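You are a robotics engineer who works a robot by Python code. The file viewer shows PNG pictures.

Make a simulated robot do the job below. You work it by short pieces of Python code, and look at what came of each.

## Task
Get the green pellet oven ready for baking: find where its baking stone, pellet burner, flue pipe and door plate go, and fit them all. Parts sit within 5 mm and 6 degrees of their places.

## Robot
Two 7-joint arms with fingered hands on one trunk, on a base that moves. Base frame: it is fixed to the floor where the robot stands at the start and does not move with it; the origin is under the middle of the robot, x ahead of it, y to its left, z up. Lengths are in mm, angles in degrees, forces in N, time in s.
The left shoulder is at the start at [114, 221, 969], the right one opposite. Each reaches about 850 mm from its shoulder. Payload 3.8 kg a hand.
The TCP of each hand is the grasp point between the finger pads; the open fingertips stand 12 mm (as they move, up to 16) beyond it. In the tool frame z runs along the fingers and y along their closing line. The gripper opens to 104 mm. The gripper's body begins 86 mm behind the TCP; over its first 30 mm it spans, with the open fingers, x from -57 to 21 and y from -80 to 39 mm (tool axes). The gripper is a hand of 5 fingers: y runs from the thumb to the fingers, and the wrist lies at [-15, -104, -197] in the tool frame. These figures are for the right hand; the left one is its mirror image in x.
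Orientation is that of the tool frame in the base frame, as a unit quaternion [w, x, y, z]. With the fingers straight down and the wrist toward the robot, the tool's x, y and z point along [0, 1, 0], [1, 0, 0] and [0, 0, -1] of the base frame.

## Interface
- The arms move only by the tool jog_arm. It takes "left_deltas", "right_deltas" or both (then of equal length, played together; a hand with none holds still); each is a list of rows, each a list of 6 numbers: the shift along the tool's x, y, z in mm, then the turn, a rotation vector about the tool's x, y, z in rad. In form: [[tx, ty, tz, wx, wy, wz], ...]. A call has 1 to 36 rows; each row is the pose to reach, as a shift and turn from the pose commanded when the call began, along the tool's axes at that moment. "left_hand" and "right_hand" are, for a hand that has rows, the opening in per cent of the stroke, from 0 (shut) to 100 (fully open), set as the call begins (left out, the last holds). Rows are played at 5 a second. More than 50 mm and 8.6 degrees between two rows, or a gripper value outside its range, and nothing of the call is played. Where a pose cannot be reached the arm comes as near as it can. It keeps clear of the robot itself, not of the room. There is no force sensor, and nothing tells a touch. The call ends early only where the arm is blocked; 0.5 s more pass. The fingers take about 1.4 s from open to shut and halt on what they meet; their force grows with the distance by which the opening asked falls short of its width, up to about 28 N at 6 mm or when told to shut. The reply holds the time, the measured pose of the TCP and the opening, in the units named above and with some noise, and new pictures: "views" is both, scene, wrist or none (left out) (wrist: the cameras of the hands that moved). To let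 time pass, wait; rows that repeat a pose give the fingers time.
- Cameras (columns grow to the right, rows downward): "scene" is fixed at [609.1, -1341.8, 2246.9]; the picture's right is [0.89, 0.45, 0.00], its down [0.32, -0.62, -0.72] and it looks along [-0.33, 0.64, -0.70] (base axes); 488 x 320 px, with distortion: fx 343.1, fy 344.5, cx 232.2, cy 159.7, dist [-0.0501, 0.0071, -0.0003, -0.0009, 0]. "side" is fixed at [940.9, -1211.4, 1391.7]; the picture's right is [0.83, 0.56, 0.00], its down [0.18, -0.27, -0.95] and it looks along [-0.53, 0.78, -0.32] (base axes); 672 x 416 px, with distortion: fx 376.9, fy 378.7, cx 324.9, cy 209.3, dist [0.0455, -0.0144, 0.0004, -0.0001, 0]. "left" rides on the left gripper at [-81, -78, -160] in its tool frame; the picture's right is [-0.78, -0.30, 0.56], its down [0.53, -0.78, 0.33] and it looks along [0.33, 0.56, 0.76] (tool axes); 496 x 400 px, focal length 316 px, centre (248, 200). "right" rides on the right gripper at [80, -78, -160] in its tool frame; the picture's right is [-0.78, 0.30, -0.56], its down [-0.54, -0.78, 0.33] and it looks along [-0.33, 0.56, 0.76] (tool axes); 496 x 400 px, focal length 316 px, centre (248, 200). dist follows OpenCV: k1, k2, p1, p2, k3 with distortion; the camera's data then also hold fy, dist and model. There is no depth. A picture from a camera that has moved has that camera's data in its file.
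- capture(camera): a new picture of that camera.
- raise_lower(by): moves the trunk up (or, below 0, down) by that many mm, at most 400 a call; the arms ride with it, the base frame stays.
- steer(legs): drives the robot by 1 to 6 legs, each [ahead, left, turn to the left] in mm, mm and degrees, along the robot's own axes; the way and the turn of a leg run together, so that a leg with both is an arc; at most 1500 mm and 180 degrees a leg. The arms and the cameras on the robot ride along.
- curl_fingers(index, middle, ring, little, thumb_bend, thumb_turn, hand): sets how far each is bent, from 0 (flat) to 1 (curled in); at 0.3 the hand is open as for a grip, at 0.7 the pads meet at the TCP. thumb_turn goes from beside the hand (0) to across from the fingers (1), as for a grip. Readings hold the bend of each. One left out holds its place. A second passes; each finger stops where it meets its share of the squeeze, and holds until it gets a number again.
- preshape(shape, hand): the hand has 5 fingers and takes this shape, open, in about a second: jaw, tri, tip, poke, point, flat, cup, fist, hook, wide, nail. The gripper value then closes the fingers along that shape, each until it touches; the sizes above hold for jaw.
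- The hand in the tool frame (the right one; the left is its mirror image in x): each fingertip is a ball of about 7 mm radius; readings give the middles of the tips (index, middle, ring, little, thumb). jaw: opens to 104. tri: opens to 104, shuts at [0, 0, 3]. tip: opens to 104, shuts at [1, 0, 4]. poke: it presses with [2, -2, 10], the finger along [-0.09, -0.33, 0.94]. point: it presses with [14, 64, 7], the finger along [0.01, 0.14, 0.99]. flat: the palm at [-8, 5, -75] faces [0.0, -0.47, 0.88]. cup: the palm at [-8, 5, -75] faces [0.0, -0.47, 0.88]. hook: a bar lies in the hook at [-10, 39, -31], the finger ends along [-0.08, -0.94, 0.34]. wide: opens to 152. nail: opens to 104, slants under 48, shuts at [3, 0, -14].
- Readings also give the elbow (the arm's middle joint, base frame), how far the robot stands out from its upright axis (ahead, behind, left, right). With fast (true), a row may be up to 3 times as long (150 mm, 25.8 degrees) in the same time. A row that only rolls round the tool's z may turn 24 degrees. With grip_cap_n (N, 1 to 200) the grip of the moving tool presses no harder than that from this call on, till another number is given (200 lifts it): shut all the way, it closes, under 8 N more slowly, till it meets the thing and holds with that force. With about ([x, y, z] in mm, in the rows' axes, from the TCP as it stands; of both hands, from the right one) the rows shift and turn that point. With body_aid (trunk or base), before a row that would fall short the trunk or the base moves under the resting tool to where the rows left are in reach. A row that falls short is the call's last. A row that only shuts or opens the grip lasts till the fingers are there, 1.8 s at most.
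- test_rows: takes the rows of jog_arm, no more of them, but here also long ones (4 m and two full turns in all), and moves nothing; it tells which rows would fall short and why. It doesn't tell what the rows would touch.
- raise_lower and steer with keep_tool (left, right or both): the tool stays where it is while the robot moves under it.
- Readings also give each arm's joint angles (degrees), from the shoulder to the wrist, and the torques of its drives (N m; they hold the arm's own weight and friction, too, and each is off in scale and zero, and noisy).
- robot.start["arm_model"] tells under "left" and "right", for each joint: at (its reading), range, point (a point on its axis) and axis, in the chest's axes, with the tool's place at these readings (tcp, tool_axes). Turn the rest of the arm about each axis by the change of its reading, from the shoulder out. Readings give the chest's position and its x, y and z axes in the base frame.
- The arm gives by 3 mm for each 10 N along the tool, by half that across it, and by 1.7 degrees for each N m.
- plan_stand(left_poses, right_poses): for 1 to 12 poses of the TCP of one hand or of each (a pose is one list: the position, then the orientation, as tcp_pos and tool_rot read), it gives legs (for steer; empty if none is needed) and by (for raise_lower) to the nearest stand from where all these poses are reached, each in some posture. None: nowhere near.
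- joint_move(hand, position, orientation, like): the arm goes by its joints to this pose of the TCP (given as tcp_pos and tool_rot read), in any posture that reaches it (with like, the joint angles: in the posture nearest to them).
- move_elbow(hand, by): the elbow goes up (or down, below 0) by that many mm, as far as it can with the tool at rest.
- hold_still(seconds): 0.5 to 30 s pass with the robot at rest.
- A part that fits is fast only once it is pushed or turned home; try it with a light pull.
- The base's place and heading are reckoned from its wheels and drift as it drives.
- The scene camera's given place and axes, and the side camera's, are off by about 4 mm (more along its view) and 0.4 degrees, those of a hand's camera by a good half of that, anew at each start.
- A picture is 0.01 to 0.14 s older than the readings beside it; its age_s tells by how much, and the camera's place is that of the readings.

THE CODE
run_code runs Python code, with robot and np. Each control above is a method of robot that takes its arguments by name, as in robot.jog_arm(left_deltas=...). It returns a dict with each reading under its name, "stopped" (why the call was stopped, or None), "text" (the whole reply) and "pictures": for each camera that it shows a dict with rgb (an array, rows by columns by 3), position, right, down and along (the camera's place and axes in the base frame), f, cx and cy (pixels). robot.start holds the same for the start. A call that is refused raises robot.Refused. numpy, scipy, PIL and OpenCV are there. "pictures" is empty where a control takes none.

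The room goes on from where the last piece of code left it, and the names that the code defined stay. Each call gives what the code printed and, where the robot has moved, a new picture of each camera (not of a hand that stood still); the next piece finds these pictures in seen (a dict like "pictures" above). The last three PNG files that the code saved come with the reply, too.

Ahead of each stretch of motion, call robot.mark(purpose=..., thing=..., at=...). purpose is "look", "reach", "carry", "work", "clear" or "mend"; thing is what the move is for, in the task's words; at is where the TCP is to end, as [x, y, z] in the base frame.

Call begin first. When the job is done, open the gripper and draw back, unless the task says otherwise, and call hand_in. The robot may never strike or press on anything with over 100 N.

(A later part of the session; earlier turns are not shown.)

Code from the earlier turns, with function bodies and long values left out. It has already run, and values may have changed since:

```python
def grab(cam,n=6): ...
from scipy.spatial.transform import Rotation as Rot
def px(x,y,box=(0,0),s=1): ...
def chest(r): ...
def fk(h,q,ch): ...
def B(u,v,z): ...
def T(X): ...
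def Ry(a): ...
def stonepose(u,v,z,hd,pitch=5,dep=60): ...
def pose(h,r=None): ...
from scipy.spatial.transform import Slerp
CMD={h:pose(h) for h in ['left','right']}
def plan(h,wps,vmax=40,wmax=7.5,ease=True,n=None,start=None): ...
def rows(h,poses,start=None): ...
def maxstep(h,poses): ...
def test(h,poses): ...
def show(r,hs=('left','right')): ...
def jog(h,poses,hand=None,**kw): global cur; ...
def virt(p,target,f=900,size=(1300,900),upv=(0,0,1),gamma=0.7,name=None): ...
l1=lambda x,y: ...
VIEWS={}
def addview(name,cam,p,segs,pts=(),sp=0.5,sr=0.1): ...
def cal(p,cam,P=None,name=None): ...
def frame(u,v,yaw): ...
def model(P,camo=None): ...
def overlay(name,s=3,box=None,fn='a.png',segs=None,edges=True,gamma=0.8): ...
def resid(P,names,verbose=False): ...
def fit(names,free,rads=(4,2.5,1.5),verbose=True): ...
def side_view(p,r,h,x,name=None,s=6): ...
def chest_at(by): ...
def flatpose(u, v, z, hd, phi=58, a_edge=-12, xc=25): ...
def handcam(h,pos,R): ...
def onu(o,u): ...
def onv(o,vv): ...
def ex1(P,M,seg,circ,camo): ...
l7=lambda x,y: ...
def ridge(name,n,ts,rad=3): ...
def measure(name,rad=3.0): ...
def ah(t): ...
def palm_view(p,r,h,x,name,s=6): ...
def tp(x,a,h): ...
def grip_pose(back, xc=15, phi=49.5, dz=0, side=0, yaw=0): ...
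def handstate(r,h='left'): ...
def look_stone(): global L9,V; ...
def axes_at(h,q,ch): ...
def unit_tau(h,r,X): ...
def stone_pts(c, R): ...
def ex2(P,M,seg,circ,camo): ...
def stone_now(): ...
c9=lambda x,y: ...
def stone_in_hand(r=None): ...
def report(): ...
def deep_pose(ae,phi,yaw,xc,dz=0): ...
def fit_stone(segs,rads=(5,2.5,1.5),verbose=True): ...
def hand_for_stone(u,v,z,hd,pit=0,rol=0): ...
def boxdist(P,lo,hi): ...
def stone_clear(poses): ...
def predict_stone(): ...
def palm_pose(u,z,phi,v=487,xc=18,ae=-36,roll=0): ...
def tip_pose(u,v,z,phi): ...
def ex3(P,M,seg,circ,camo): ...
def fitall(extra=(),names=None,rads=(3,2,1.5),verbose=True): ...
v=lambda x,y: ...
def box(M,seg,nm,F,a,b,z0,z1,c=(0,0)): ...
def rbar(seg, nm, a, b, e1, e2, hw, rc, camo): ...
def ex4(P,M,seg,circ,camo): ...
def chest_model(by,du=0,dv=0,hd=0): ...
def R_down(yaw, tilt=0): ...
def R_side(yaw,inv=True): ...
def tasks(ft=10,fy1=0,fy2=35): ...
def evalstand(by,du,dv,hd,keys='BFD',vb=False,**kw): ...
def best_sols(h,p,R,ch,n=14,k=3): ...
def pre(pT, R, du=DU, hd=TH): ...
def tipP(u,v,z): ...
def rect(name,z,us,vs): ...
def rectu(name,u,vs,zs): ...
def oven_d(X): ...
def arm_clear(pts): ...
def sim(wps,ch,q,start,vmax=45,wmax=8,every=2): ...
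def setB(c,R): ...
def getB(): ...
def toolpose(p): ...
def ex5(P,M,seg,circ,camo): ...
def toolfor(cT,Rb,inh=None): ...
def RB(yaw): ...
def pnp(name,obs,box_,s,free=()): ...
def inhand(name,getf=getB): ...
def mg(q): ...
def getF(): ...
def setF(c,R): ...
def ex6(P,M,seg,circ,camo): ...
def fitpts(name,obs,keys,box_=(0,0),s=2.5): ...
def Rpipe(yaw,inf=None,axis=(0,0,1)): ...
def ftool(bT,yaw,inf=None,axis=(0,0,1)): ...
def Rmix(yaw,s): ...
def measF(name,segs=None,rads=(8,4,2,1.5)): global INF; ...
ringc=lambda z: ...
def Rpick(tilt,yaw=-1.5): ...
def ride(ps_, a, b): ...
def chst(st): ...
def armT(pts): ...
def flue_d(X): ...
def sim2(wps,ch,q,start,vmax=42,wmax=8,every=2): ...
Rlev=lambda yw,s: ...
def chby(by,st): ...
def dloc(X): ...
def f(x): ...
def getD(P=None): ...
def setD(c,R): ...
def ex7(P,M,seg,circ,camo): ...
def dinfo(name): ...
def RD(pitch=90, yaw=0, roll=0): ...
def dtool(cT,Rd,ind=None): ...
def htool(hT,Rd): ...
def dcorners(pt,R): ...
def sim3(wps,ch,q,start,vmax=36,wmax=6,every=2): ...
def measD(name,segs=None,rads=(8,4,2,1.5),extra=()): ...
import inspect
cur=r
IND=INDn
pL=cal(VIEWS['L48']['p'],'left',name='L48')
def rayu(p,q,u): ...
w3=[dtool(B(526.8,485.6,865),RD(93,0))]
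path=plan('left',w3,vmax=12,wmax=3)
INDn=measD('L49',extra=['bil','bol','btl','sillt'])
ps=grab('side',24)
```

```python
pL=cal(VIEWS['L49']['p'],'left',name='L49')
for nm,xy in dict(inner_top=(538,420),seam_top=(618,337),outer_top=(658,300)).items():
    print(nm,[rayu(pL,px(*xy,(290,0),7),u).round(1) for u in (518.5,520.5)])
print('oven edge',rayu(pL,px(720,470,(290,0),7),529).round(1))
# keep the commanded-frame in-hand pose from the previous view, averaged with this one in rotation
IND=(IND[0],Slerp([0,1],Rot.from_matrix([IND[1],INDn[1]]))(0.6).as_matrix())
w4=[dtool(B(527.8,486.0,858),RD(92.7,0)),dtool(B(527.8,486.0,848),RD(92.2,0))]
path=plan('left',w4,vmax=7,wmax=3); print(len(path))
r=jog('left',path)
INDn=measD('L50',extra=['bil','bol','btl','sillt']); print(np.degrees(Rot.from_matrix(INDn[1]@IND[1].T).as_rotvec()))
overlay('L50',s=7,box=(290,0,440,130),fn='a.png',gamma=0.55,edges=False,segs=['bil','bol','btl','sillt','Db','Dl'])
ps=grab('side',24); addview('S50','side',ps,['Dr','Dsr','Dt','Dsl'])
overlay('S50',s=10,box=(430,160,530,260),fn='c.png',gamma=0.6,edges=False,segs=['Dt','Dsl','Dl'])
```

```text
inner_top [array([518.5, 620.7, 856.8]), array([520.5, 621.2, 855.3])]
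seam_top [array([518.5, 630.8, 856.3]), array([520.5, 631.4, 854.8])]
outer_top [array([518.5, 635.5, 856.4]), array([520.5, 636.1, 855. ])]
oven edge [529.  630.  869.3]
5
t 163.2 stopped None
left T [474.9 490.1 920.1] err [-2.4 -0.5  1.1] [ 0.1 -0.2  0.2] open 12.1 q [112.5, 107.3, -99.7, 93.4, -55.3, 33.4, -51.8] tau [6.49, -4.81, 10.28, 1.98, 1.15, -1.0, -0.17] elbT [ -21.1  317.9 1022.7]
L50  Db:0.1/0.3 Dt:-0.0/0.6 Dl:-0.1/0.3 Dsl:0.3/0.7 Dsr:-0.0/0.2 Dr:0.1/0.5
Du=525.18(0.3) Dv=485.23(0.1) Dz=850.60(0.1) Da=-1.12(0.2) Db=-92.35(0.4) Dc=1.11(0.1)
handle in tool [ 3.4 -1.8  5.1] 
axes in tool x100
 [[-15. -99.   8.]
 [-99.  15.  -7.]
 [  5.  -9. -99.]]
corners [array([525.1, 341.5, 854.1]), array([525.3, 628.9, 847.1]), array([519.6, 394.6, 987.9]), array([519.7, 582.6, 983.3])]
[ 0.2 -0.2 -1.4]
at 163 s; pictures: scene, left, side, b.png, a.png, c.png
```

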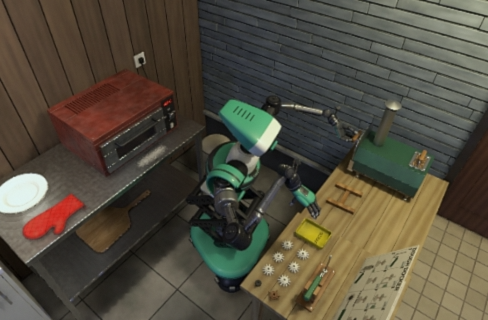

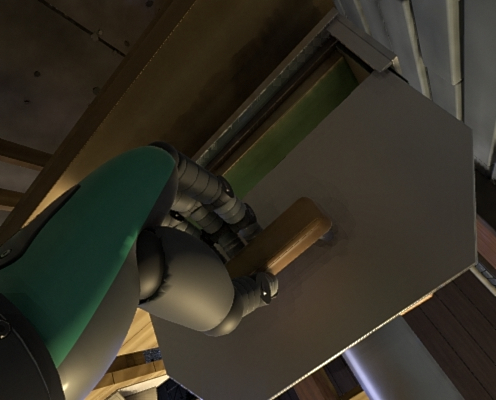

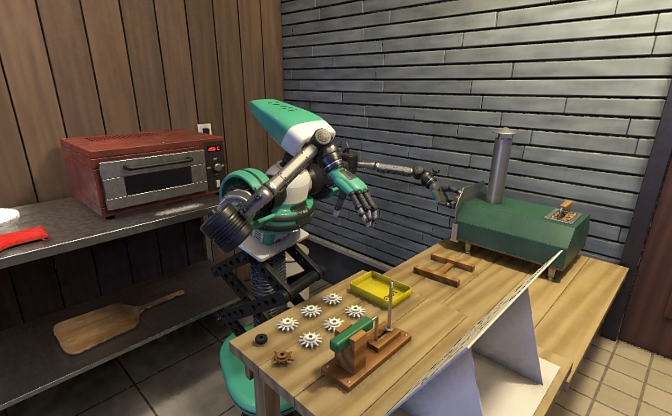

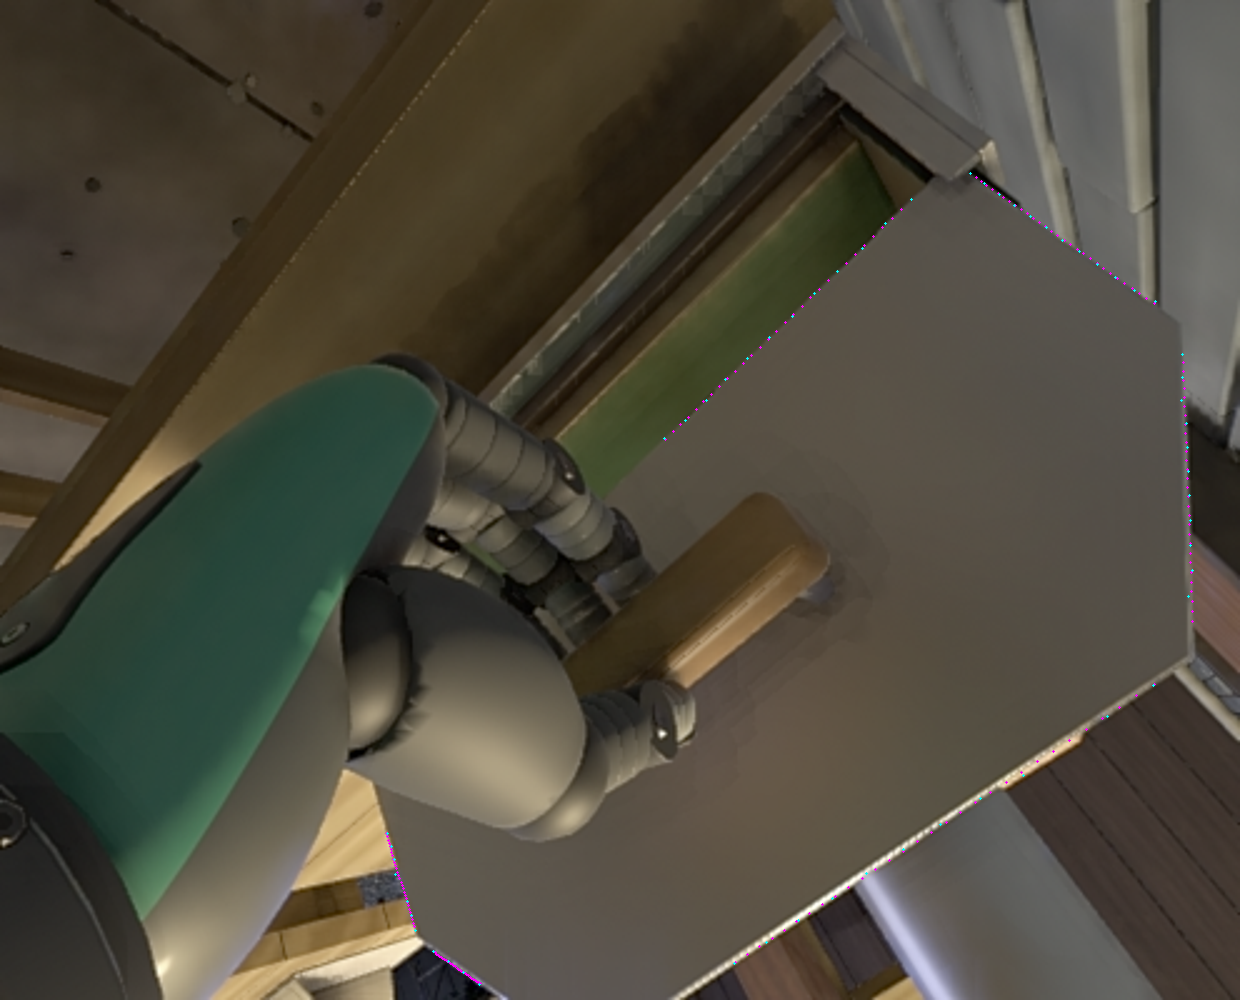

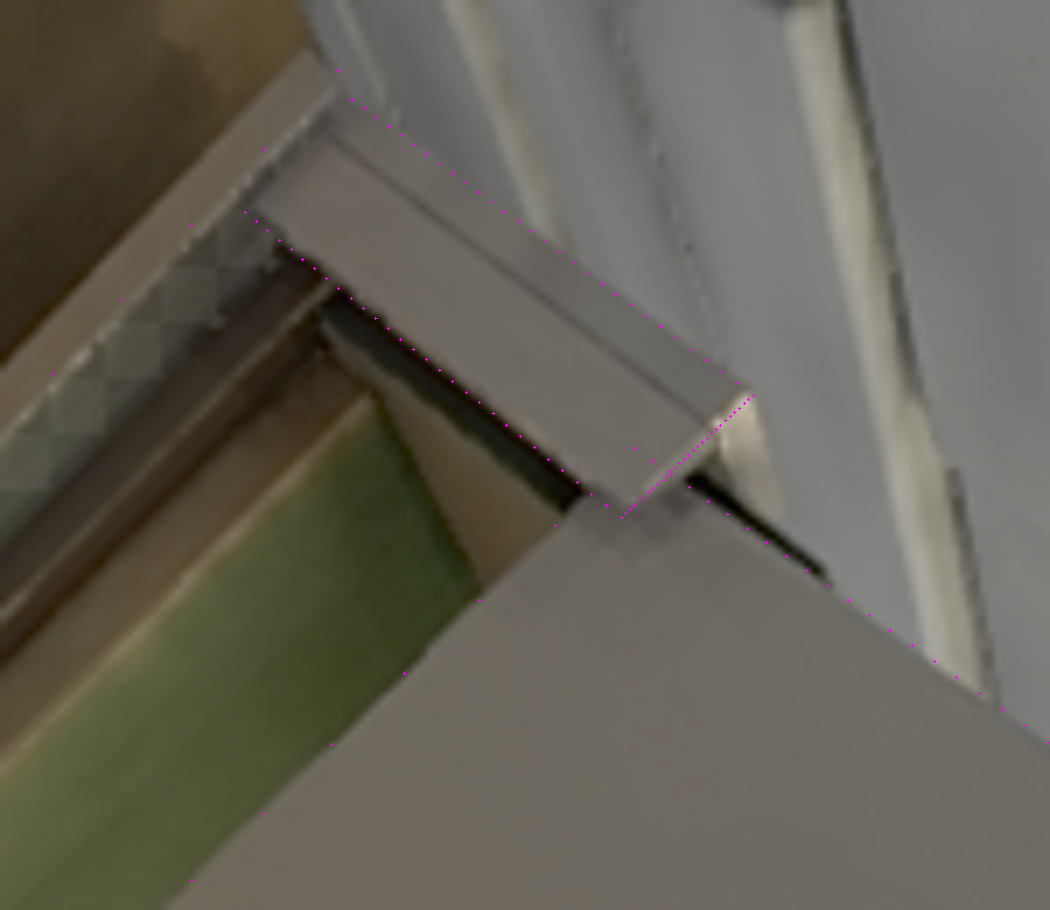

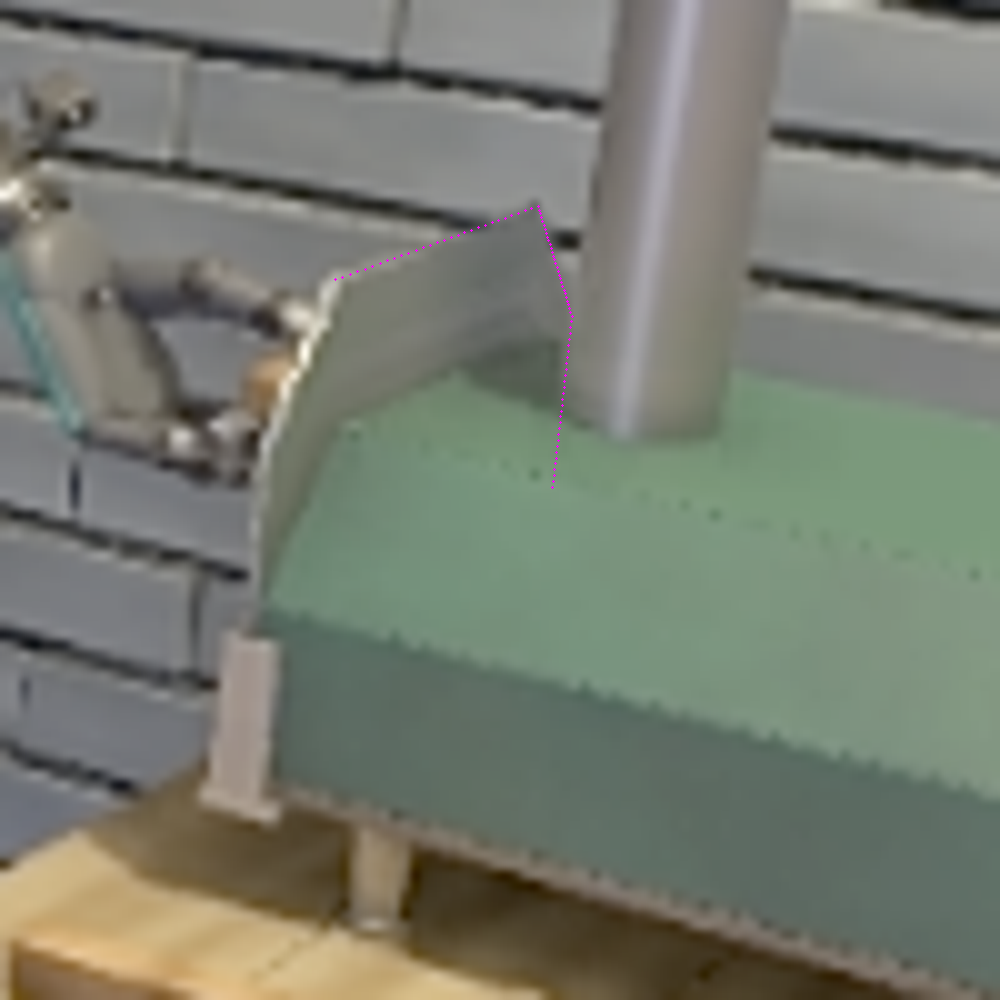

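```python
def avgread(n=12):
    P=[];Q=[];TQ=[];RS=[]
    for i in range(n):
        r=robot.capture(camera='left'); p,R=pose('left',r); P.append(p); RS.append(R); TQ.append(r['left_joint torques']); Q.append(r['left_joint angles'])
    p=np.mean(P,0); R=Rot.from_matrix(RS).mean().as_matrix(); pc,Rc=CMD['left']
    print('t',r['t'],'err',T(p-pc),'sd',np.std(P,0),'rot',np.degrees(T(Rot.from_matrix(R@Rc.T).as_rotvec())).round(2).tolist(),'tau',np.mean(TQ,0).round(2).tolist(),r['left_fingertips'])
avgread()
pL=cal(VIEWS['L50']['p'],'left',name='L50')
for nm,xy in dict(inner_top=(622,508),seam_top=(710,422),outer_top=(745,390)).items():
    print(nm,[rayu(pL,px(*xy,(290,0),7),u).round(1) for u in (518.5,520.5)])
print('oven edge',rayu(pL,px(780,533,(290,0),7),529).round(1),'door edge',rayu(pL,px(770,545,(290,0),7),525.3).round(1))
ps=grab('side',48); addview('S50','side',ps,['Dr','Dsr','Dt','Dsl'])
overlay('S50',s=24,box=(440,200,480,245),fn='a.png',gamma=0.7,edges=False,segs=['Dt'])
overlay('S50',s=24,box=(440,200,480,245),fn='b.png',gamma=0.7,edges=False,segs=['Dr','Dsr','bor','btr'])
ps=grab('scene',48); addview('C50','scene',ps,['Dr','Dsr','Dt','Dsl'])
overlay('C50',s=14,box=(330,110,390,180),fn='c.png',gamma=0.7,edges=False,segs=['Dr','Dsr','Dt','Dsl','bor'])
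```

```text
Traceback (most recent call last):
  File "code156", line 7, in <module>
    avgread()
    ~~~~~~~^^
  File "code156", line 4, in avgread
    r=robot.capture(camera='left'); p,R=pose('left',r); P.append(p); RS.append(R); TQ.append(r['left_joint torques']); Q.append(r['left_joint angles'])
                                        ~~~~^^^^^^^^^^
  File "code10", line 4, in pose
    r=r or cur; return np.array(r[h+'_tcp_pos'],float),q2R(r[h+'_tool_rot'])
                                ~^^^^^^^^^^^^^^
KeyError: 'left_tcp_pos'
at 163 s; pictures: none, as the robot has not moved
```

```python
def avgread(n=12):
    P=[];RS=[]
    for i in range(n):
        r=robot.capture(camera='left'); p,R=toolpose(r['pictures']['left']); P.append(p); RS.append(R)
    p=np.mean(P,0); R=Rot.from_matrix(RS).mean().as_matrix(); pc,Rc=CMD['left']
    print('err',T(p-pc),'sd',np.std(P,0),'rot',np.degrees(T(Rot.from_matrix(R@Rc.T).as_rotvec())).round(2).tolist())
avgread()
print(cur['left_fingertips'],cur['left_bend'])
pL=cal(VIEWS['L50']['p'],'left',name='L50')
for nm,xy in dict(inner_top=(622,508),seam_top=(710,422),outer_top=(745,390)).items():
    print(nm,[rayu(pL,px(*xy,(290,0),7),u).round(1) for u in (518.5,520.5)])
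print('oven edge',rayu(pL,px(780,533,(290,0),7),529).round(1),'door edge',rayu(pL,px(770,545,(290,0),7),525.3).round(1))
ps=grab('side',48); addview('S50','side',ps,['Dr','Dsr','Dt','Dsl'])
overlay('S50',s=24,box=(440,200,480,245),fn='a.png',gamma=0.7,edges=False,segs=['Dt'])
overlay('S50',s=24,box=(440,200,480,245),fn='b.png',gamma=0.7,edges=False,segs=['Dr','Dsr','bor','btr'])
ps=grab('scene',48); addview('C50','scene',ps,['Dr','Dsr','Dt','Dsl'])
overlay('C50',s=14,box=(330,110,390,180),fn='c.png',gamma=0.7,edges=False,segs=['Dr','Dsr','Dt','Dsl','bor'])
```

```text
err [-0.3  0.2  1.6] sd [0. 0. 0.] rot [0.22, -0.42, 0.25]
[[-4.5, 13.9, 3.9], [11.8, 12.3, 3.6], [27.1, 10.6, 0.0], [41.5, 9.6, -11.6], [-0.2, -17.0, 3.4]] [0.64, 0.66, 0.68, 0.7, 0.62, 1.0]
inner_top [array([518.5, 622.4, 855.6]), array([520.5, 622.9, 854.3])]
seam_top [array([518.5, 632.9, 855.2]), array([520.5, 633.5, 854. ])]
outer_top [array([518.5, 636.8, 855.3]), array([520.5, 637.4, 854. ])]
oven edge [529.  632.  863.5] door edge [525.3 629.6 865.9]
at 163 s; pictures: a.png, b.png, c.png
```

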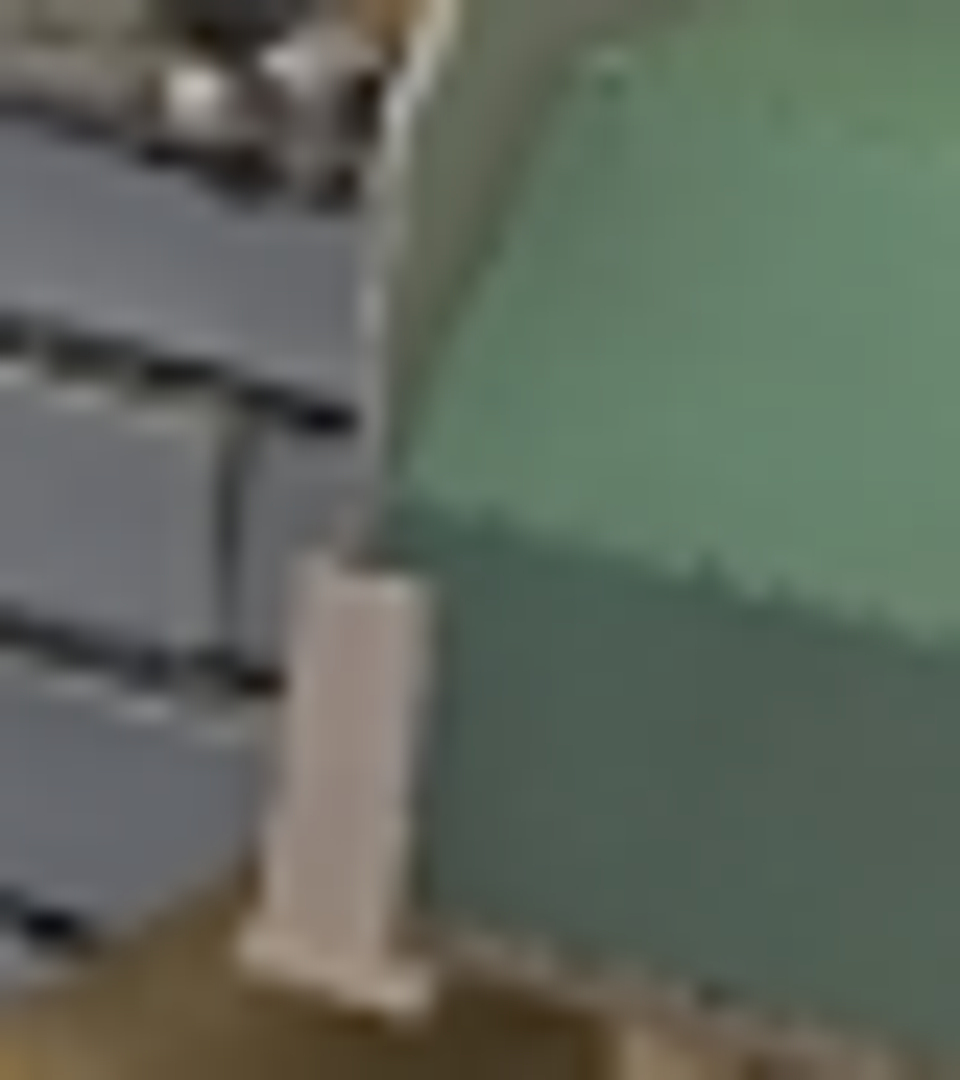

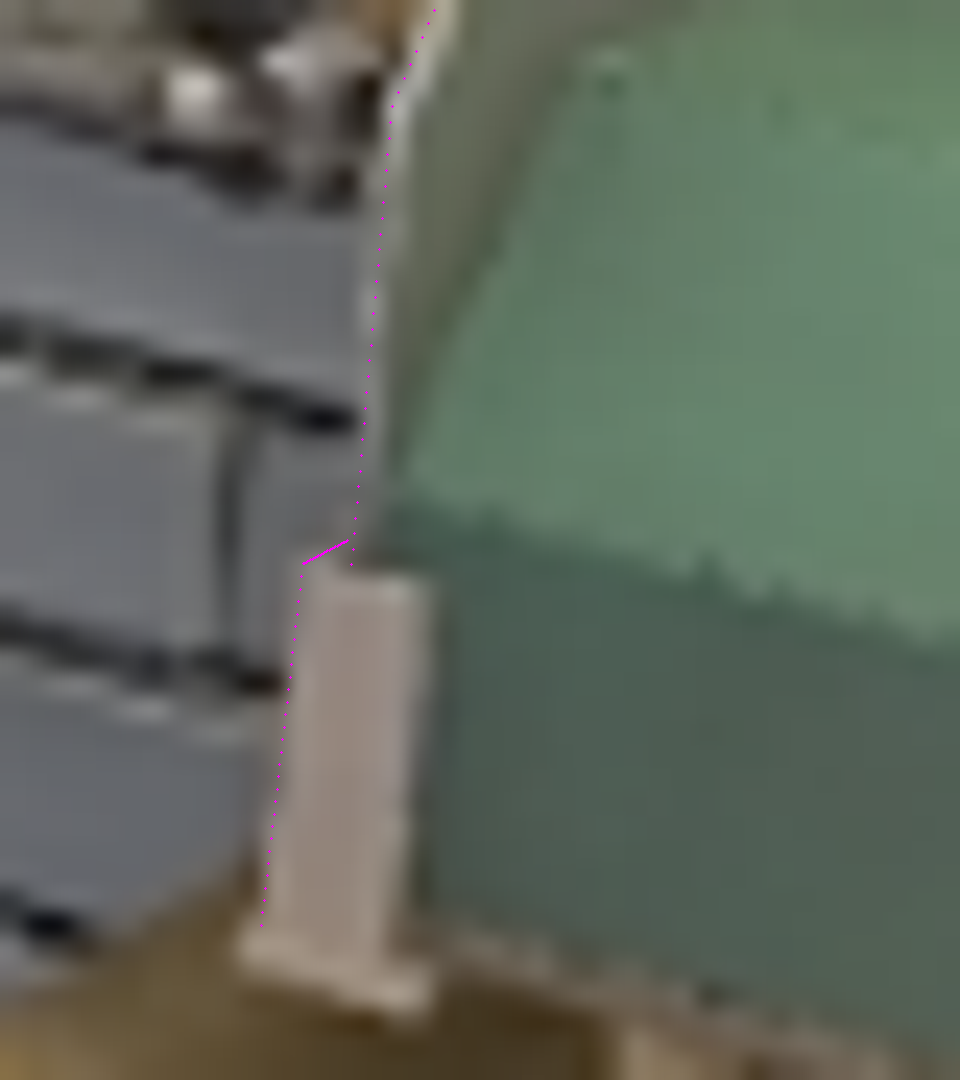

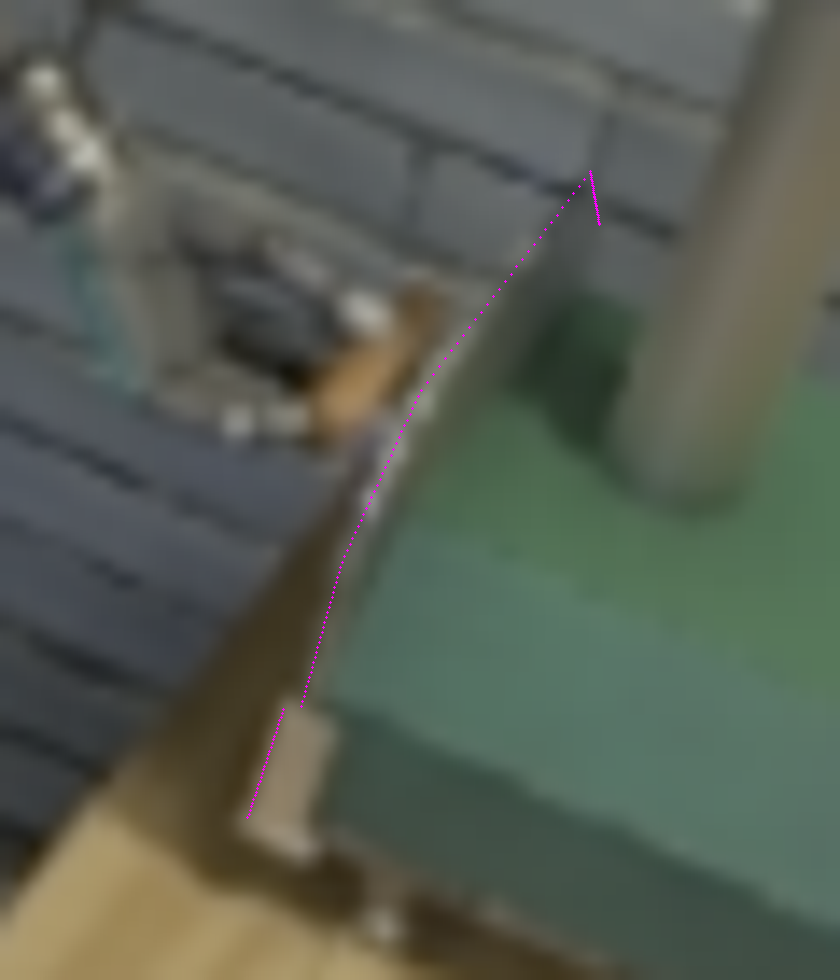

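```python
w5=[dtool(B(528.6,486.7,847),RD(92.0,0.45,0.3)),dtool(B(528.4,486.6,838),RD(91.6,0.4,0.9))]
print([T(x).round(1) for x in dcorners(*w5[1])][:4])
path=plan('left',w5,vmax=4.5,wmax=0.6,ease=False); print(len(path))
r=jog('left',path); avgread(1)
INDn=measD('L51',extra=['bil','bol','btl','sillt']); print(np.degrees(Rot.from_matrix(INDn[1]@IND[1].T).as_rotvec()))
overlay('L51',s=7,box=(290,0,440,130),fn='a.png',gamma=0.55,edges=False,segs=['bil','bol','btl','sillt','Db','Dl'])
ps=grab('side',32); addview('S51','side',ps,['Dr','Dsr','Dt','Dsl'])
overlay('S51',s=14,box=(435,175,500,250),fn='c.png',gamma=0.7,edges=False,segs=['Dt','Dsl'])
```

```text
[array([532.9, 342.9, 835.8]), array([531.9, 486.6, 838.1]), array([531.4, 558.5, 839.2]), array([530.9, 630.3, 840.4])]
3
t 164.3 stopped None
left T [476.8 491.  913.3] err [-1.9  1.2  3.7] [-0.3 -0.4  0.1] open 12.0 q [113.6, 107.3, -101.1, 93.6, -56.8, 32.7, -50.9] tau [5.92, -7.9, 9.04, 2.89, 0.71, -0.46, -0.33] elbT [ -18.9  316.9 1017.5]
err [-0.7 -0.   3.9] sd [0. 0. 0.] rot [-0.27, -0.73, 0.31]
L51  Db:0.1/0.2 Dt:-0.1/0.6 Dl:-0.2/0.7 Dsl:0.1/0.4 Dsr:-0.2/0.3 Dr:0.1/0.5
Du=526.08(0.3) Dv=484.17(0.2) Dz=843.62(0.1) Da=-4.52(0.3) Db=-91.19(0.5) Dc=2.89(0.2)
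handle in tool [-1.7 -1.6  6.3] 
axes in tool x100
 [[-22. -97.   9.]
 [-98.  21.  -5.]
 [  3. -10. -99.]]
corners [array([523.4, 340.9, 855.4]), array([528.8, 627.4, 831.9]), array([521.4, 401.6, 986. ]), array([525. , 589. , 970.6])]
[ 0.1  0.9 -5.7]
at 164 s; pictures: scene, left, side, b.png, a.png, c.png
```

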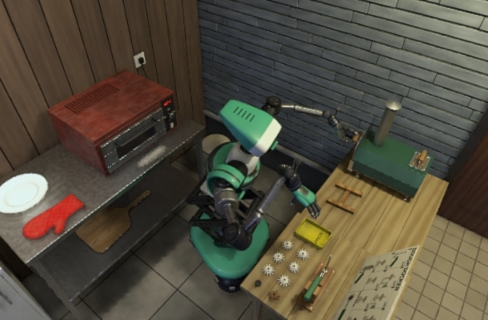

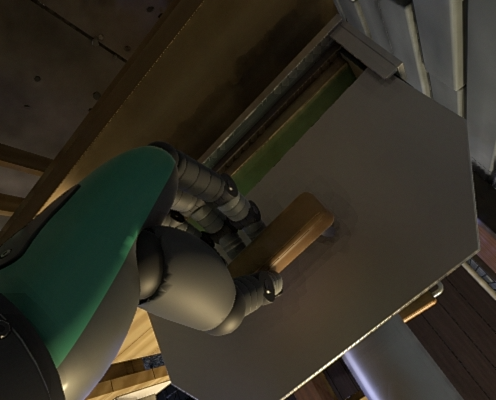

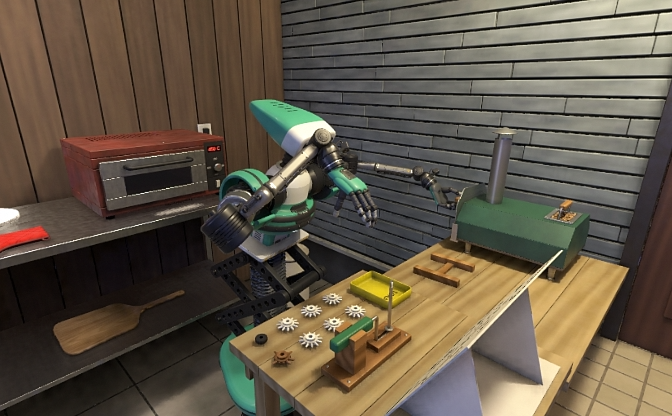

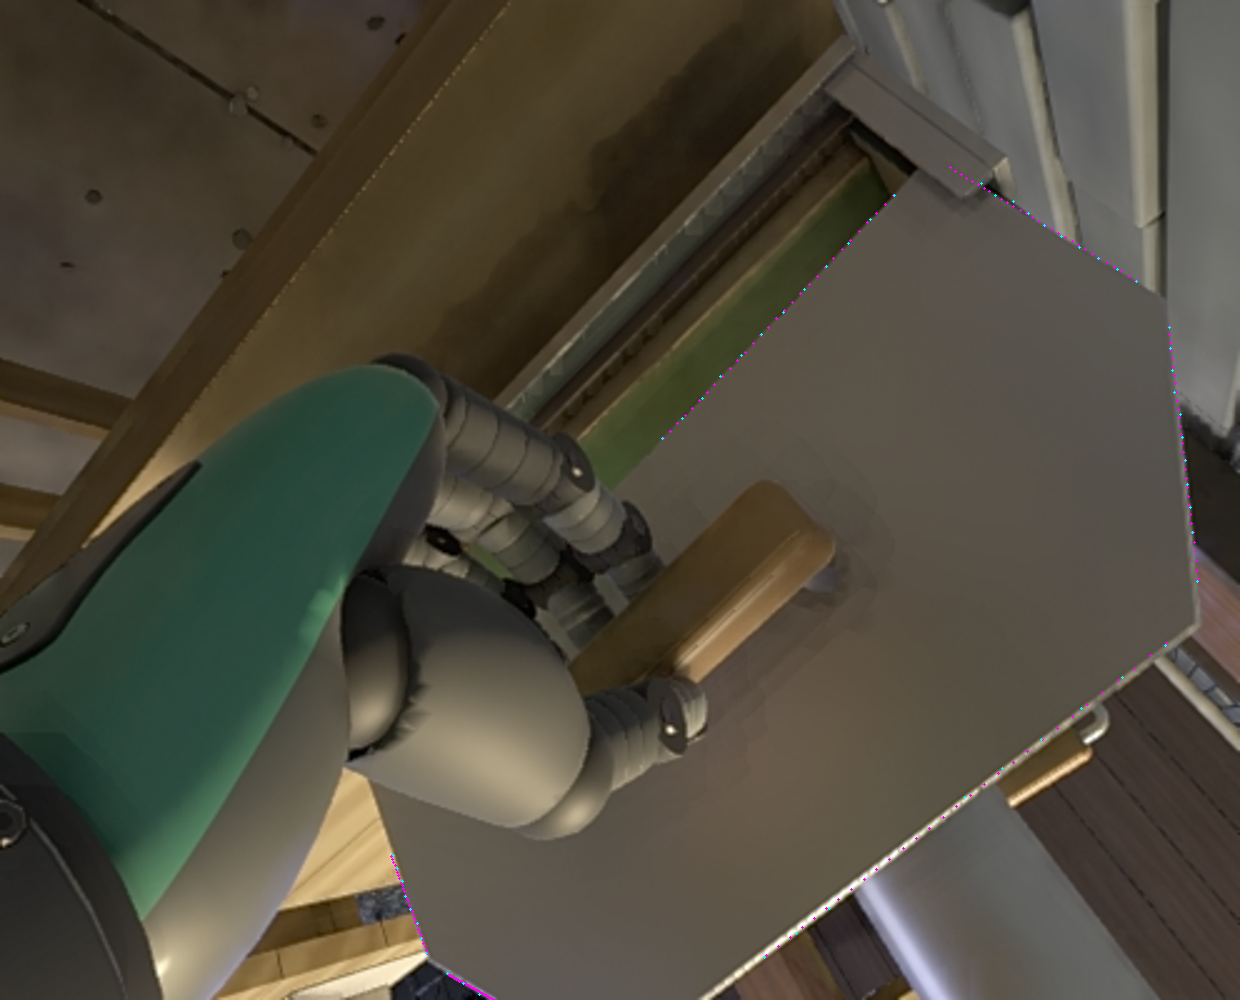

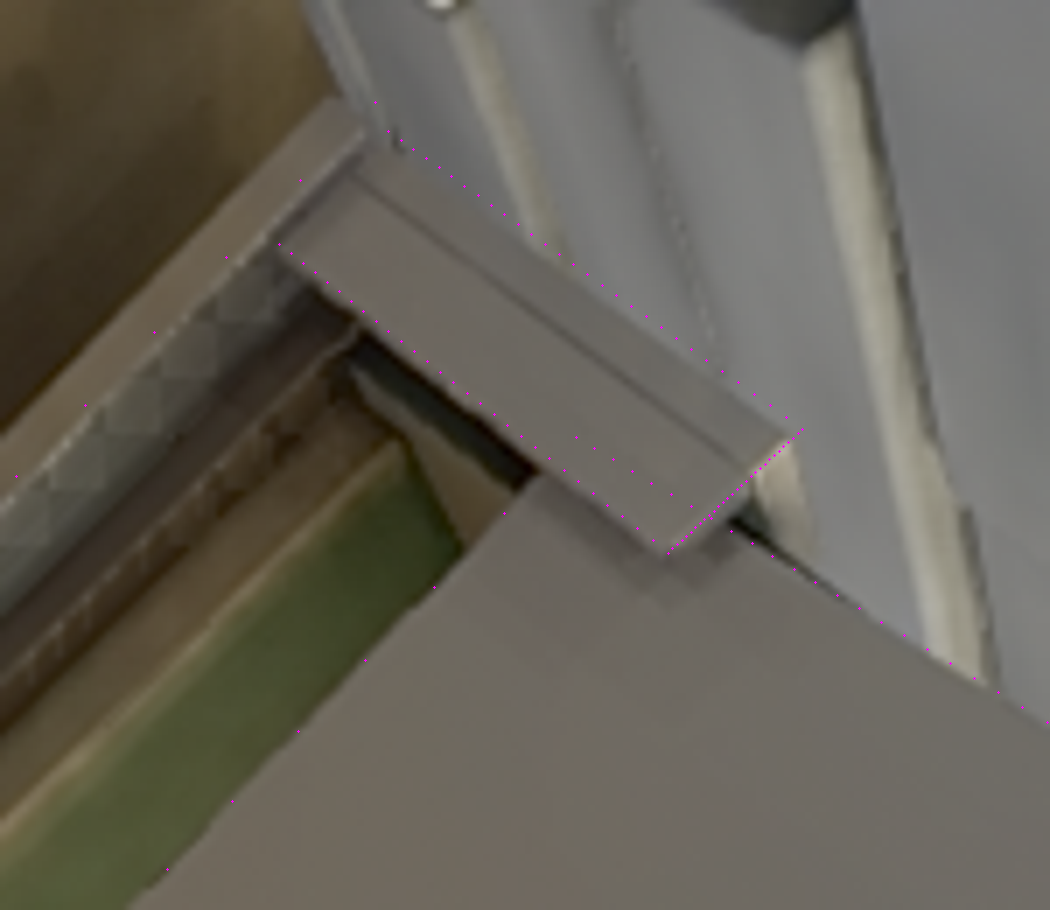

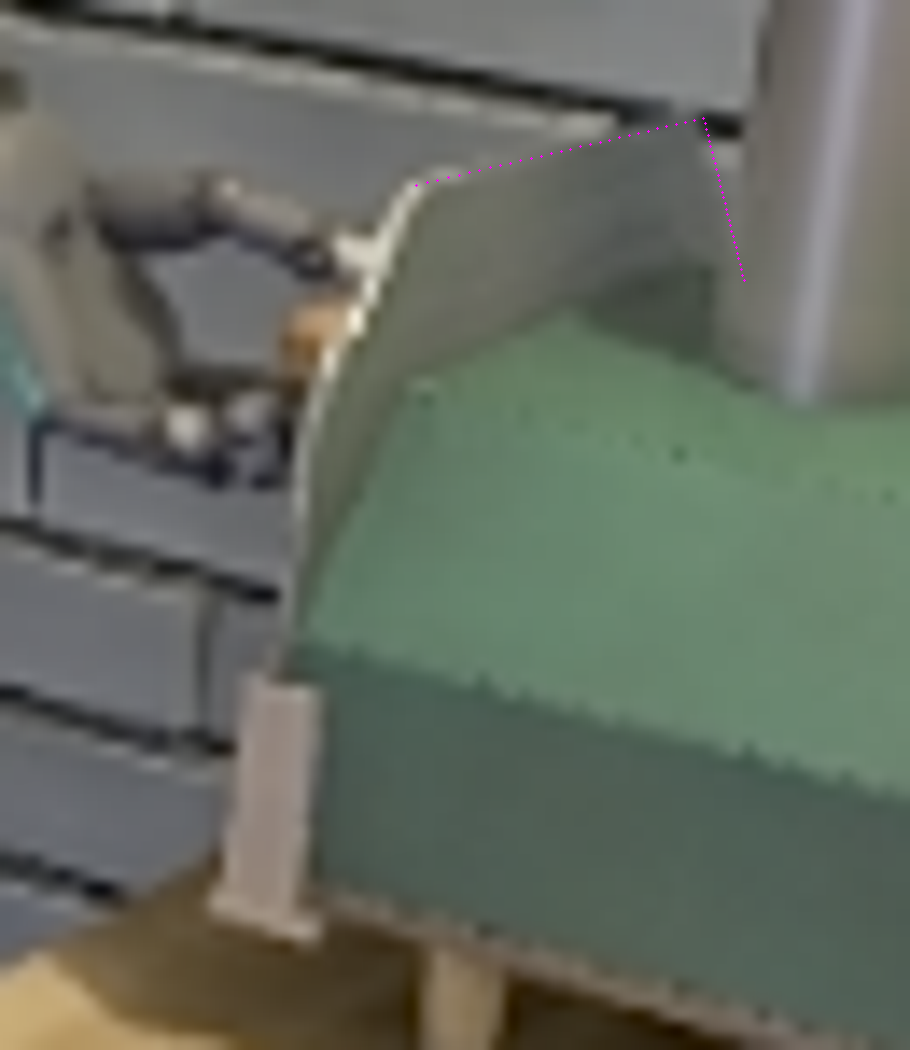

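```python
def jac(q):
    ch=chest(cur); o=fk('left',np.array(q,float),ch); p0,R0=o[0],o[1]; J=np.zeros((6,7))
    for i in range(7):
        q1=np.array(q,float); q1[i]+=0.01; o1=fk('left',q1,ch)
        J[:3,i]=T(o1[0]-p0)/1000/np.radians(0.01); J[3:,i]=T(Rot.from_matrix(o1[1]@R0.T).as_rotvec())/np.radians(0.01)
    return J
try:
    J=jac(cur['left_joint angles']); print(J.round(2).tolist())
    t48=np.array([6.1,-3.75,11.77,-0.29,1.14,-1.9,-0.01]); t49=np.array([6.77,-2.33,11.97,0.43,0.96,-1.81,0.02]); t50=np.array([6.49,-4.81,10.28,1.98,1.15,-1.0,-0.17]); t51=np.array([5.92,-7.9,9.04,2.89,0.71,-0.46,-0.33])
    W=1/np.array([0.7,0.7,0.5,0.5,0.15,0.15,0.05])
    for nm,t in (('50',t50),('51',t51)):
        w=np.linalg.lstsq(J.T*W[:,None],-(t-t49)*W,rcond=None)[0]; print(nm,'F',w[:3].round(1),'M',w[3:].round(2).tolist())
except Exception as e: print(e)
print(cur['left_fingertips'],cur['left_bend'])
```

```text
[[0.11, -0.44, 0.09, 0.18, 0.03, -0.05, -0.01], [0.02, 0.37, 0.07, -0.5, -0.06, -0.15, 0.04], [0.46, -0.05, 0.55, 0.03, 0.07, -0.16, -0.01], [0.17, -0.12, 0.45, -0.05, -0.92, -0.36, -0.87], [-0.99, -0.02, -0.89, -0.07, -0.39, 0.73, -0.03], [0.0, 0.99, 0.04, -1.0, 0.07, -0.58, 0.5]]
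50 F [-4.2 -0.2  3.4] M [0.32, 0.26, 0.98]
51 F [-11.9  -1.2   5.3] M [0.23, -0.73, 1.08]
[[-8.7, 13.5, 3.7], [10.4, 11.0, 3.1], [26.9, 9.3, -1.3], [41.5, 9.6, -11.6], [-2.9, -17.4, 3.3]] [0.64, 0.67, 0.7, 0.7, 0.62, 1.0]
at 164 s; pictures: none, as the robot has not moved
```

```python
robot.mark(purpose='mend',thing='door plate',at=[float(x) for x in dtool(B(529.2,487.4,856),RD(91.6,1.0,0.9))[0]])
w6=[dtool(B(529.2,487.4,856),RD(91.6,1.0,0.9))]
path=plan('left',w6,vmax=6,wmax=0.6,ease=False); print(len(path))
r=jog('left',path); avgread(1)
print(cur['left_fingertips'],cur['left_bend'])
IND_keep=IND
IND=(0.5*(IND[0]+INDn[0]),Slerp([0,1],Rot.from_matrix([IND[1],INDn[1]]))(0.5).as_matrix())
INDn=measD('L52',extra=['bil','bol','btl','sillt']); IND=IND_keep; print(np.degrees(Rot.from_matrix(INDn[1]@IND[1].T).as_rotvec()))
overlay('L52',s=7,box=(290,0,440,130),fn='a.png',gamma=0.55,edges=False,segs=['bil','bol','btl','sillt','Db','Dl'])
ps=grab('side',32); addview('S52','side',ps,['Dr','Dsr','Dt','Dsl'])
overlay('S52',s=14,box=(435,175,500,250),fn='c.png',gamma=0.7,edges=False,segs=['Dt','Dsl'])
```

```text
4
t 165.6 stopped None
left T [478.9 488.7 927.6] err [-0.6 -1.3 -0. ] [ 0. -0. -0.] open 11.8 q [112.1, 107.3, -97.4, 94.6, -60.4, 34.0, -46.5] tau [7.02, -3.26, 11.67, 0.15, 0.73, -2.11, 0.04] elbT [ -20.8  314.1 1021.2]
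err [ 1.5 -0.1  1.1] sd [0. 0. 0.] rot [0.12, -0.33, 0.16]
[[-7.4, 12.6, 4.2], [12.0, 13.0, 4.6], [28.2, 13.3, 0.4], [41.5, 9.6, -11.6], [4.6, -18.0, 3.0]] [0.66, 0.65, 0.65, 0.7, 0.62, 1.0]
L52  Db:-0.2/0.0 Dt:0.3/0.0 Dl:0.0/0.2 Dsl:0.0/0.1 Dsr:-0.2/0.8 Dr:0.1/0.8
Du=532.52(0.9) Dv=495.24(0.6) Dz=856.88(0.4) Da=-8.93(0.7) Db=-86.38(0.9) Dc=-3.43(0.4)
handle in tool [-16.1   0.3  15.8] 
axes in tool x100
 [[-20. -96.  17.]
 [-97.  22.   8.]
 [-11. -15. -98.]]
corners [array([513. , 353.1, 866.3]), array([552.1, 637.3, 847.5]), array([528.4, 410. , 997.7]), array([553.9, 595.9, 985.4])]
[-3.6  9.  -5.6]
at 166 s; pictures: scene, left, side, b.png, a.png, c.png
```

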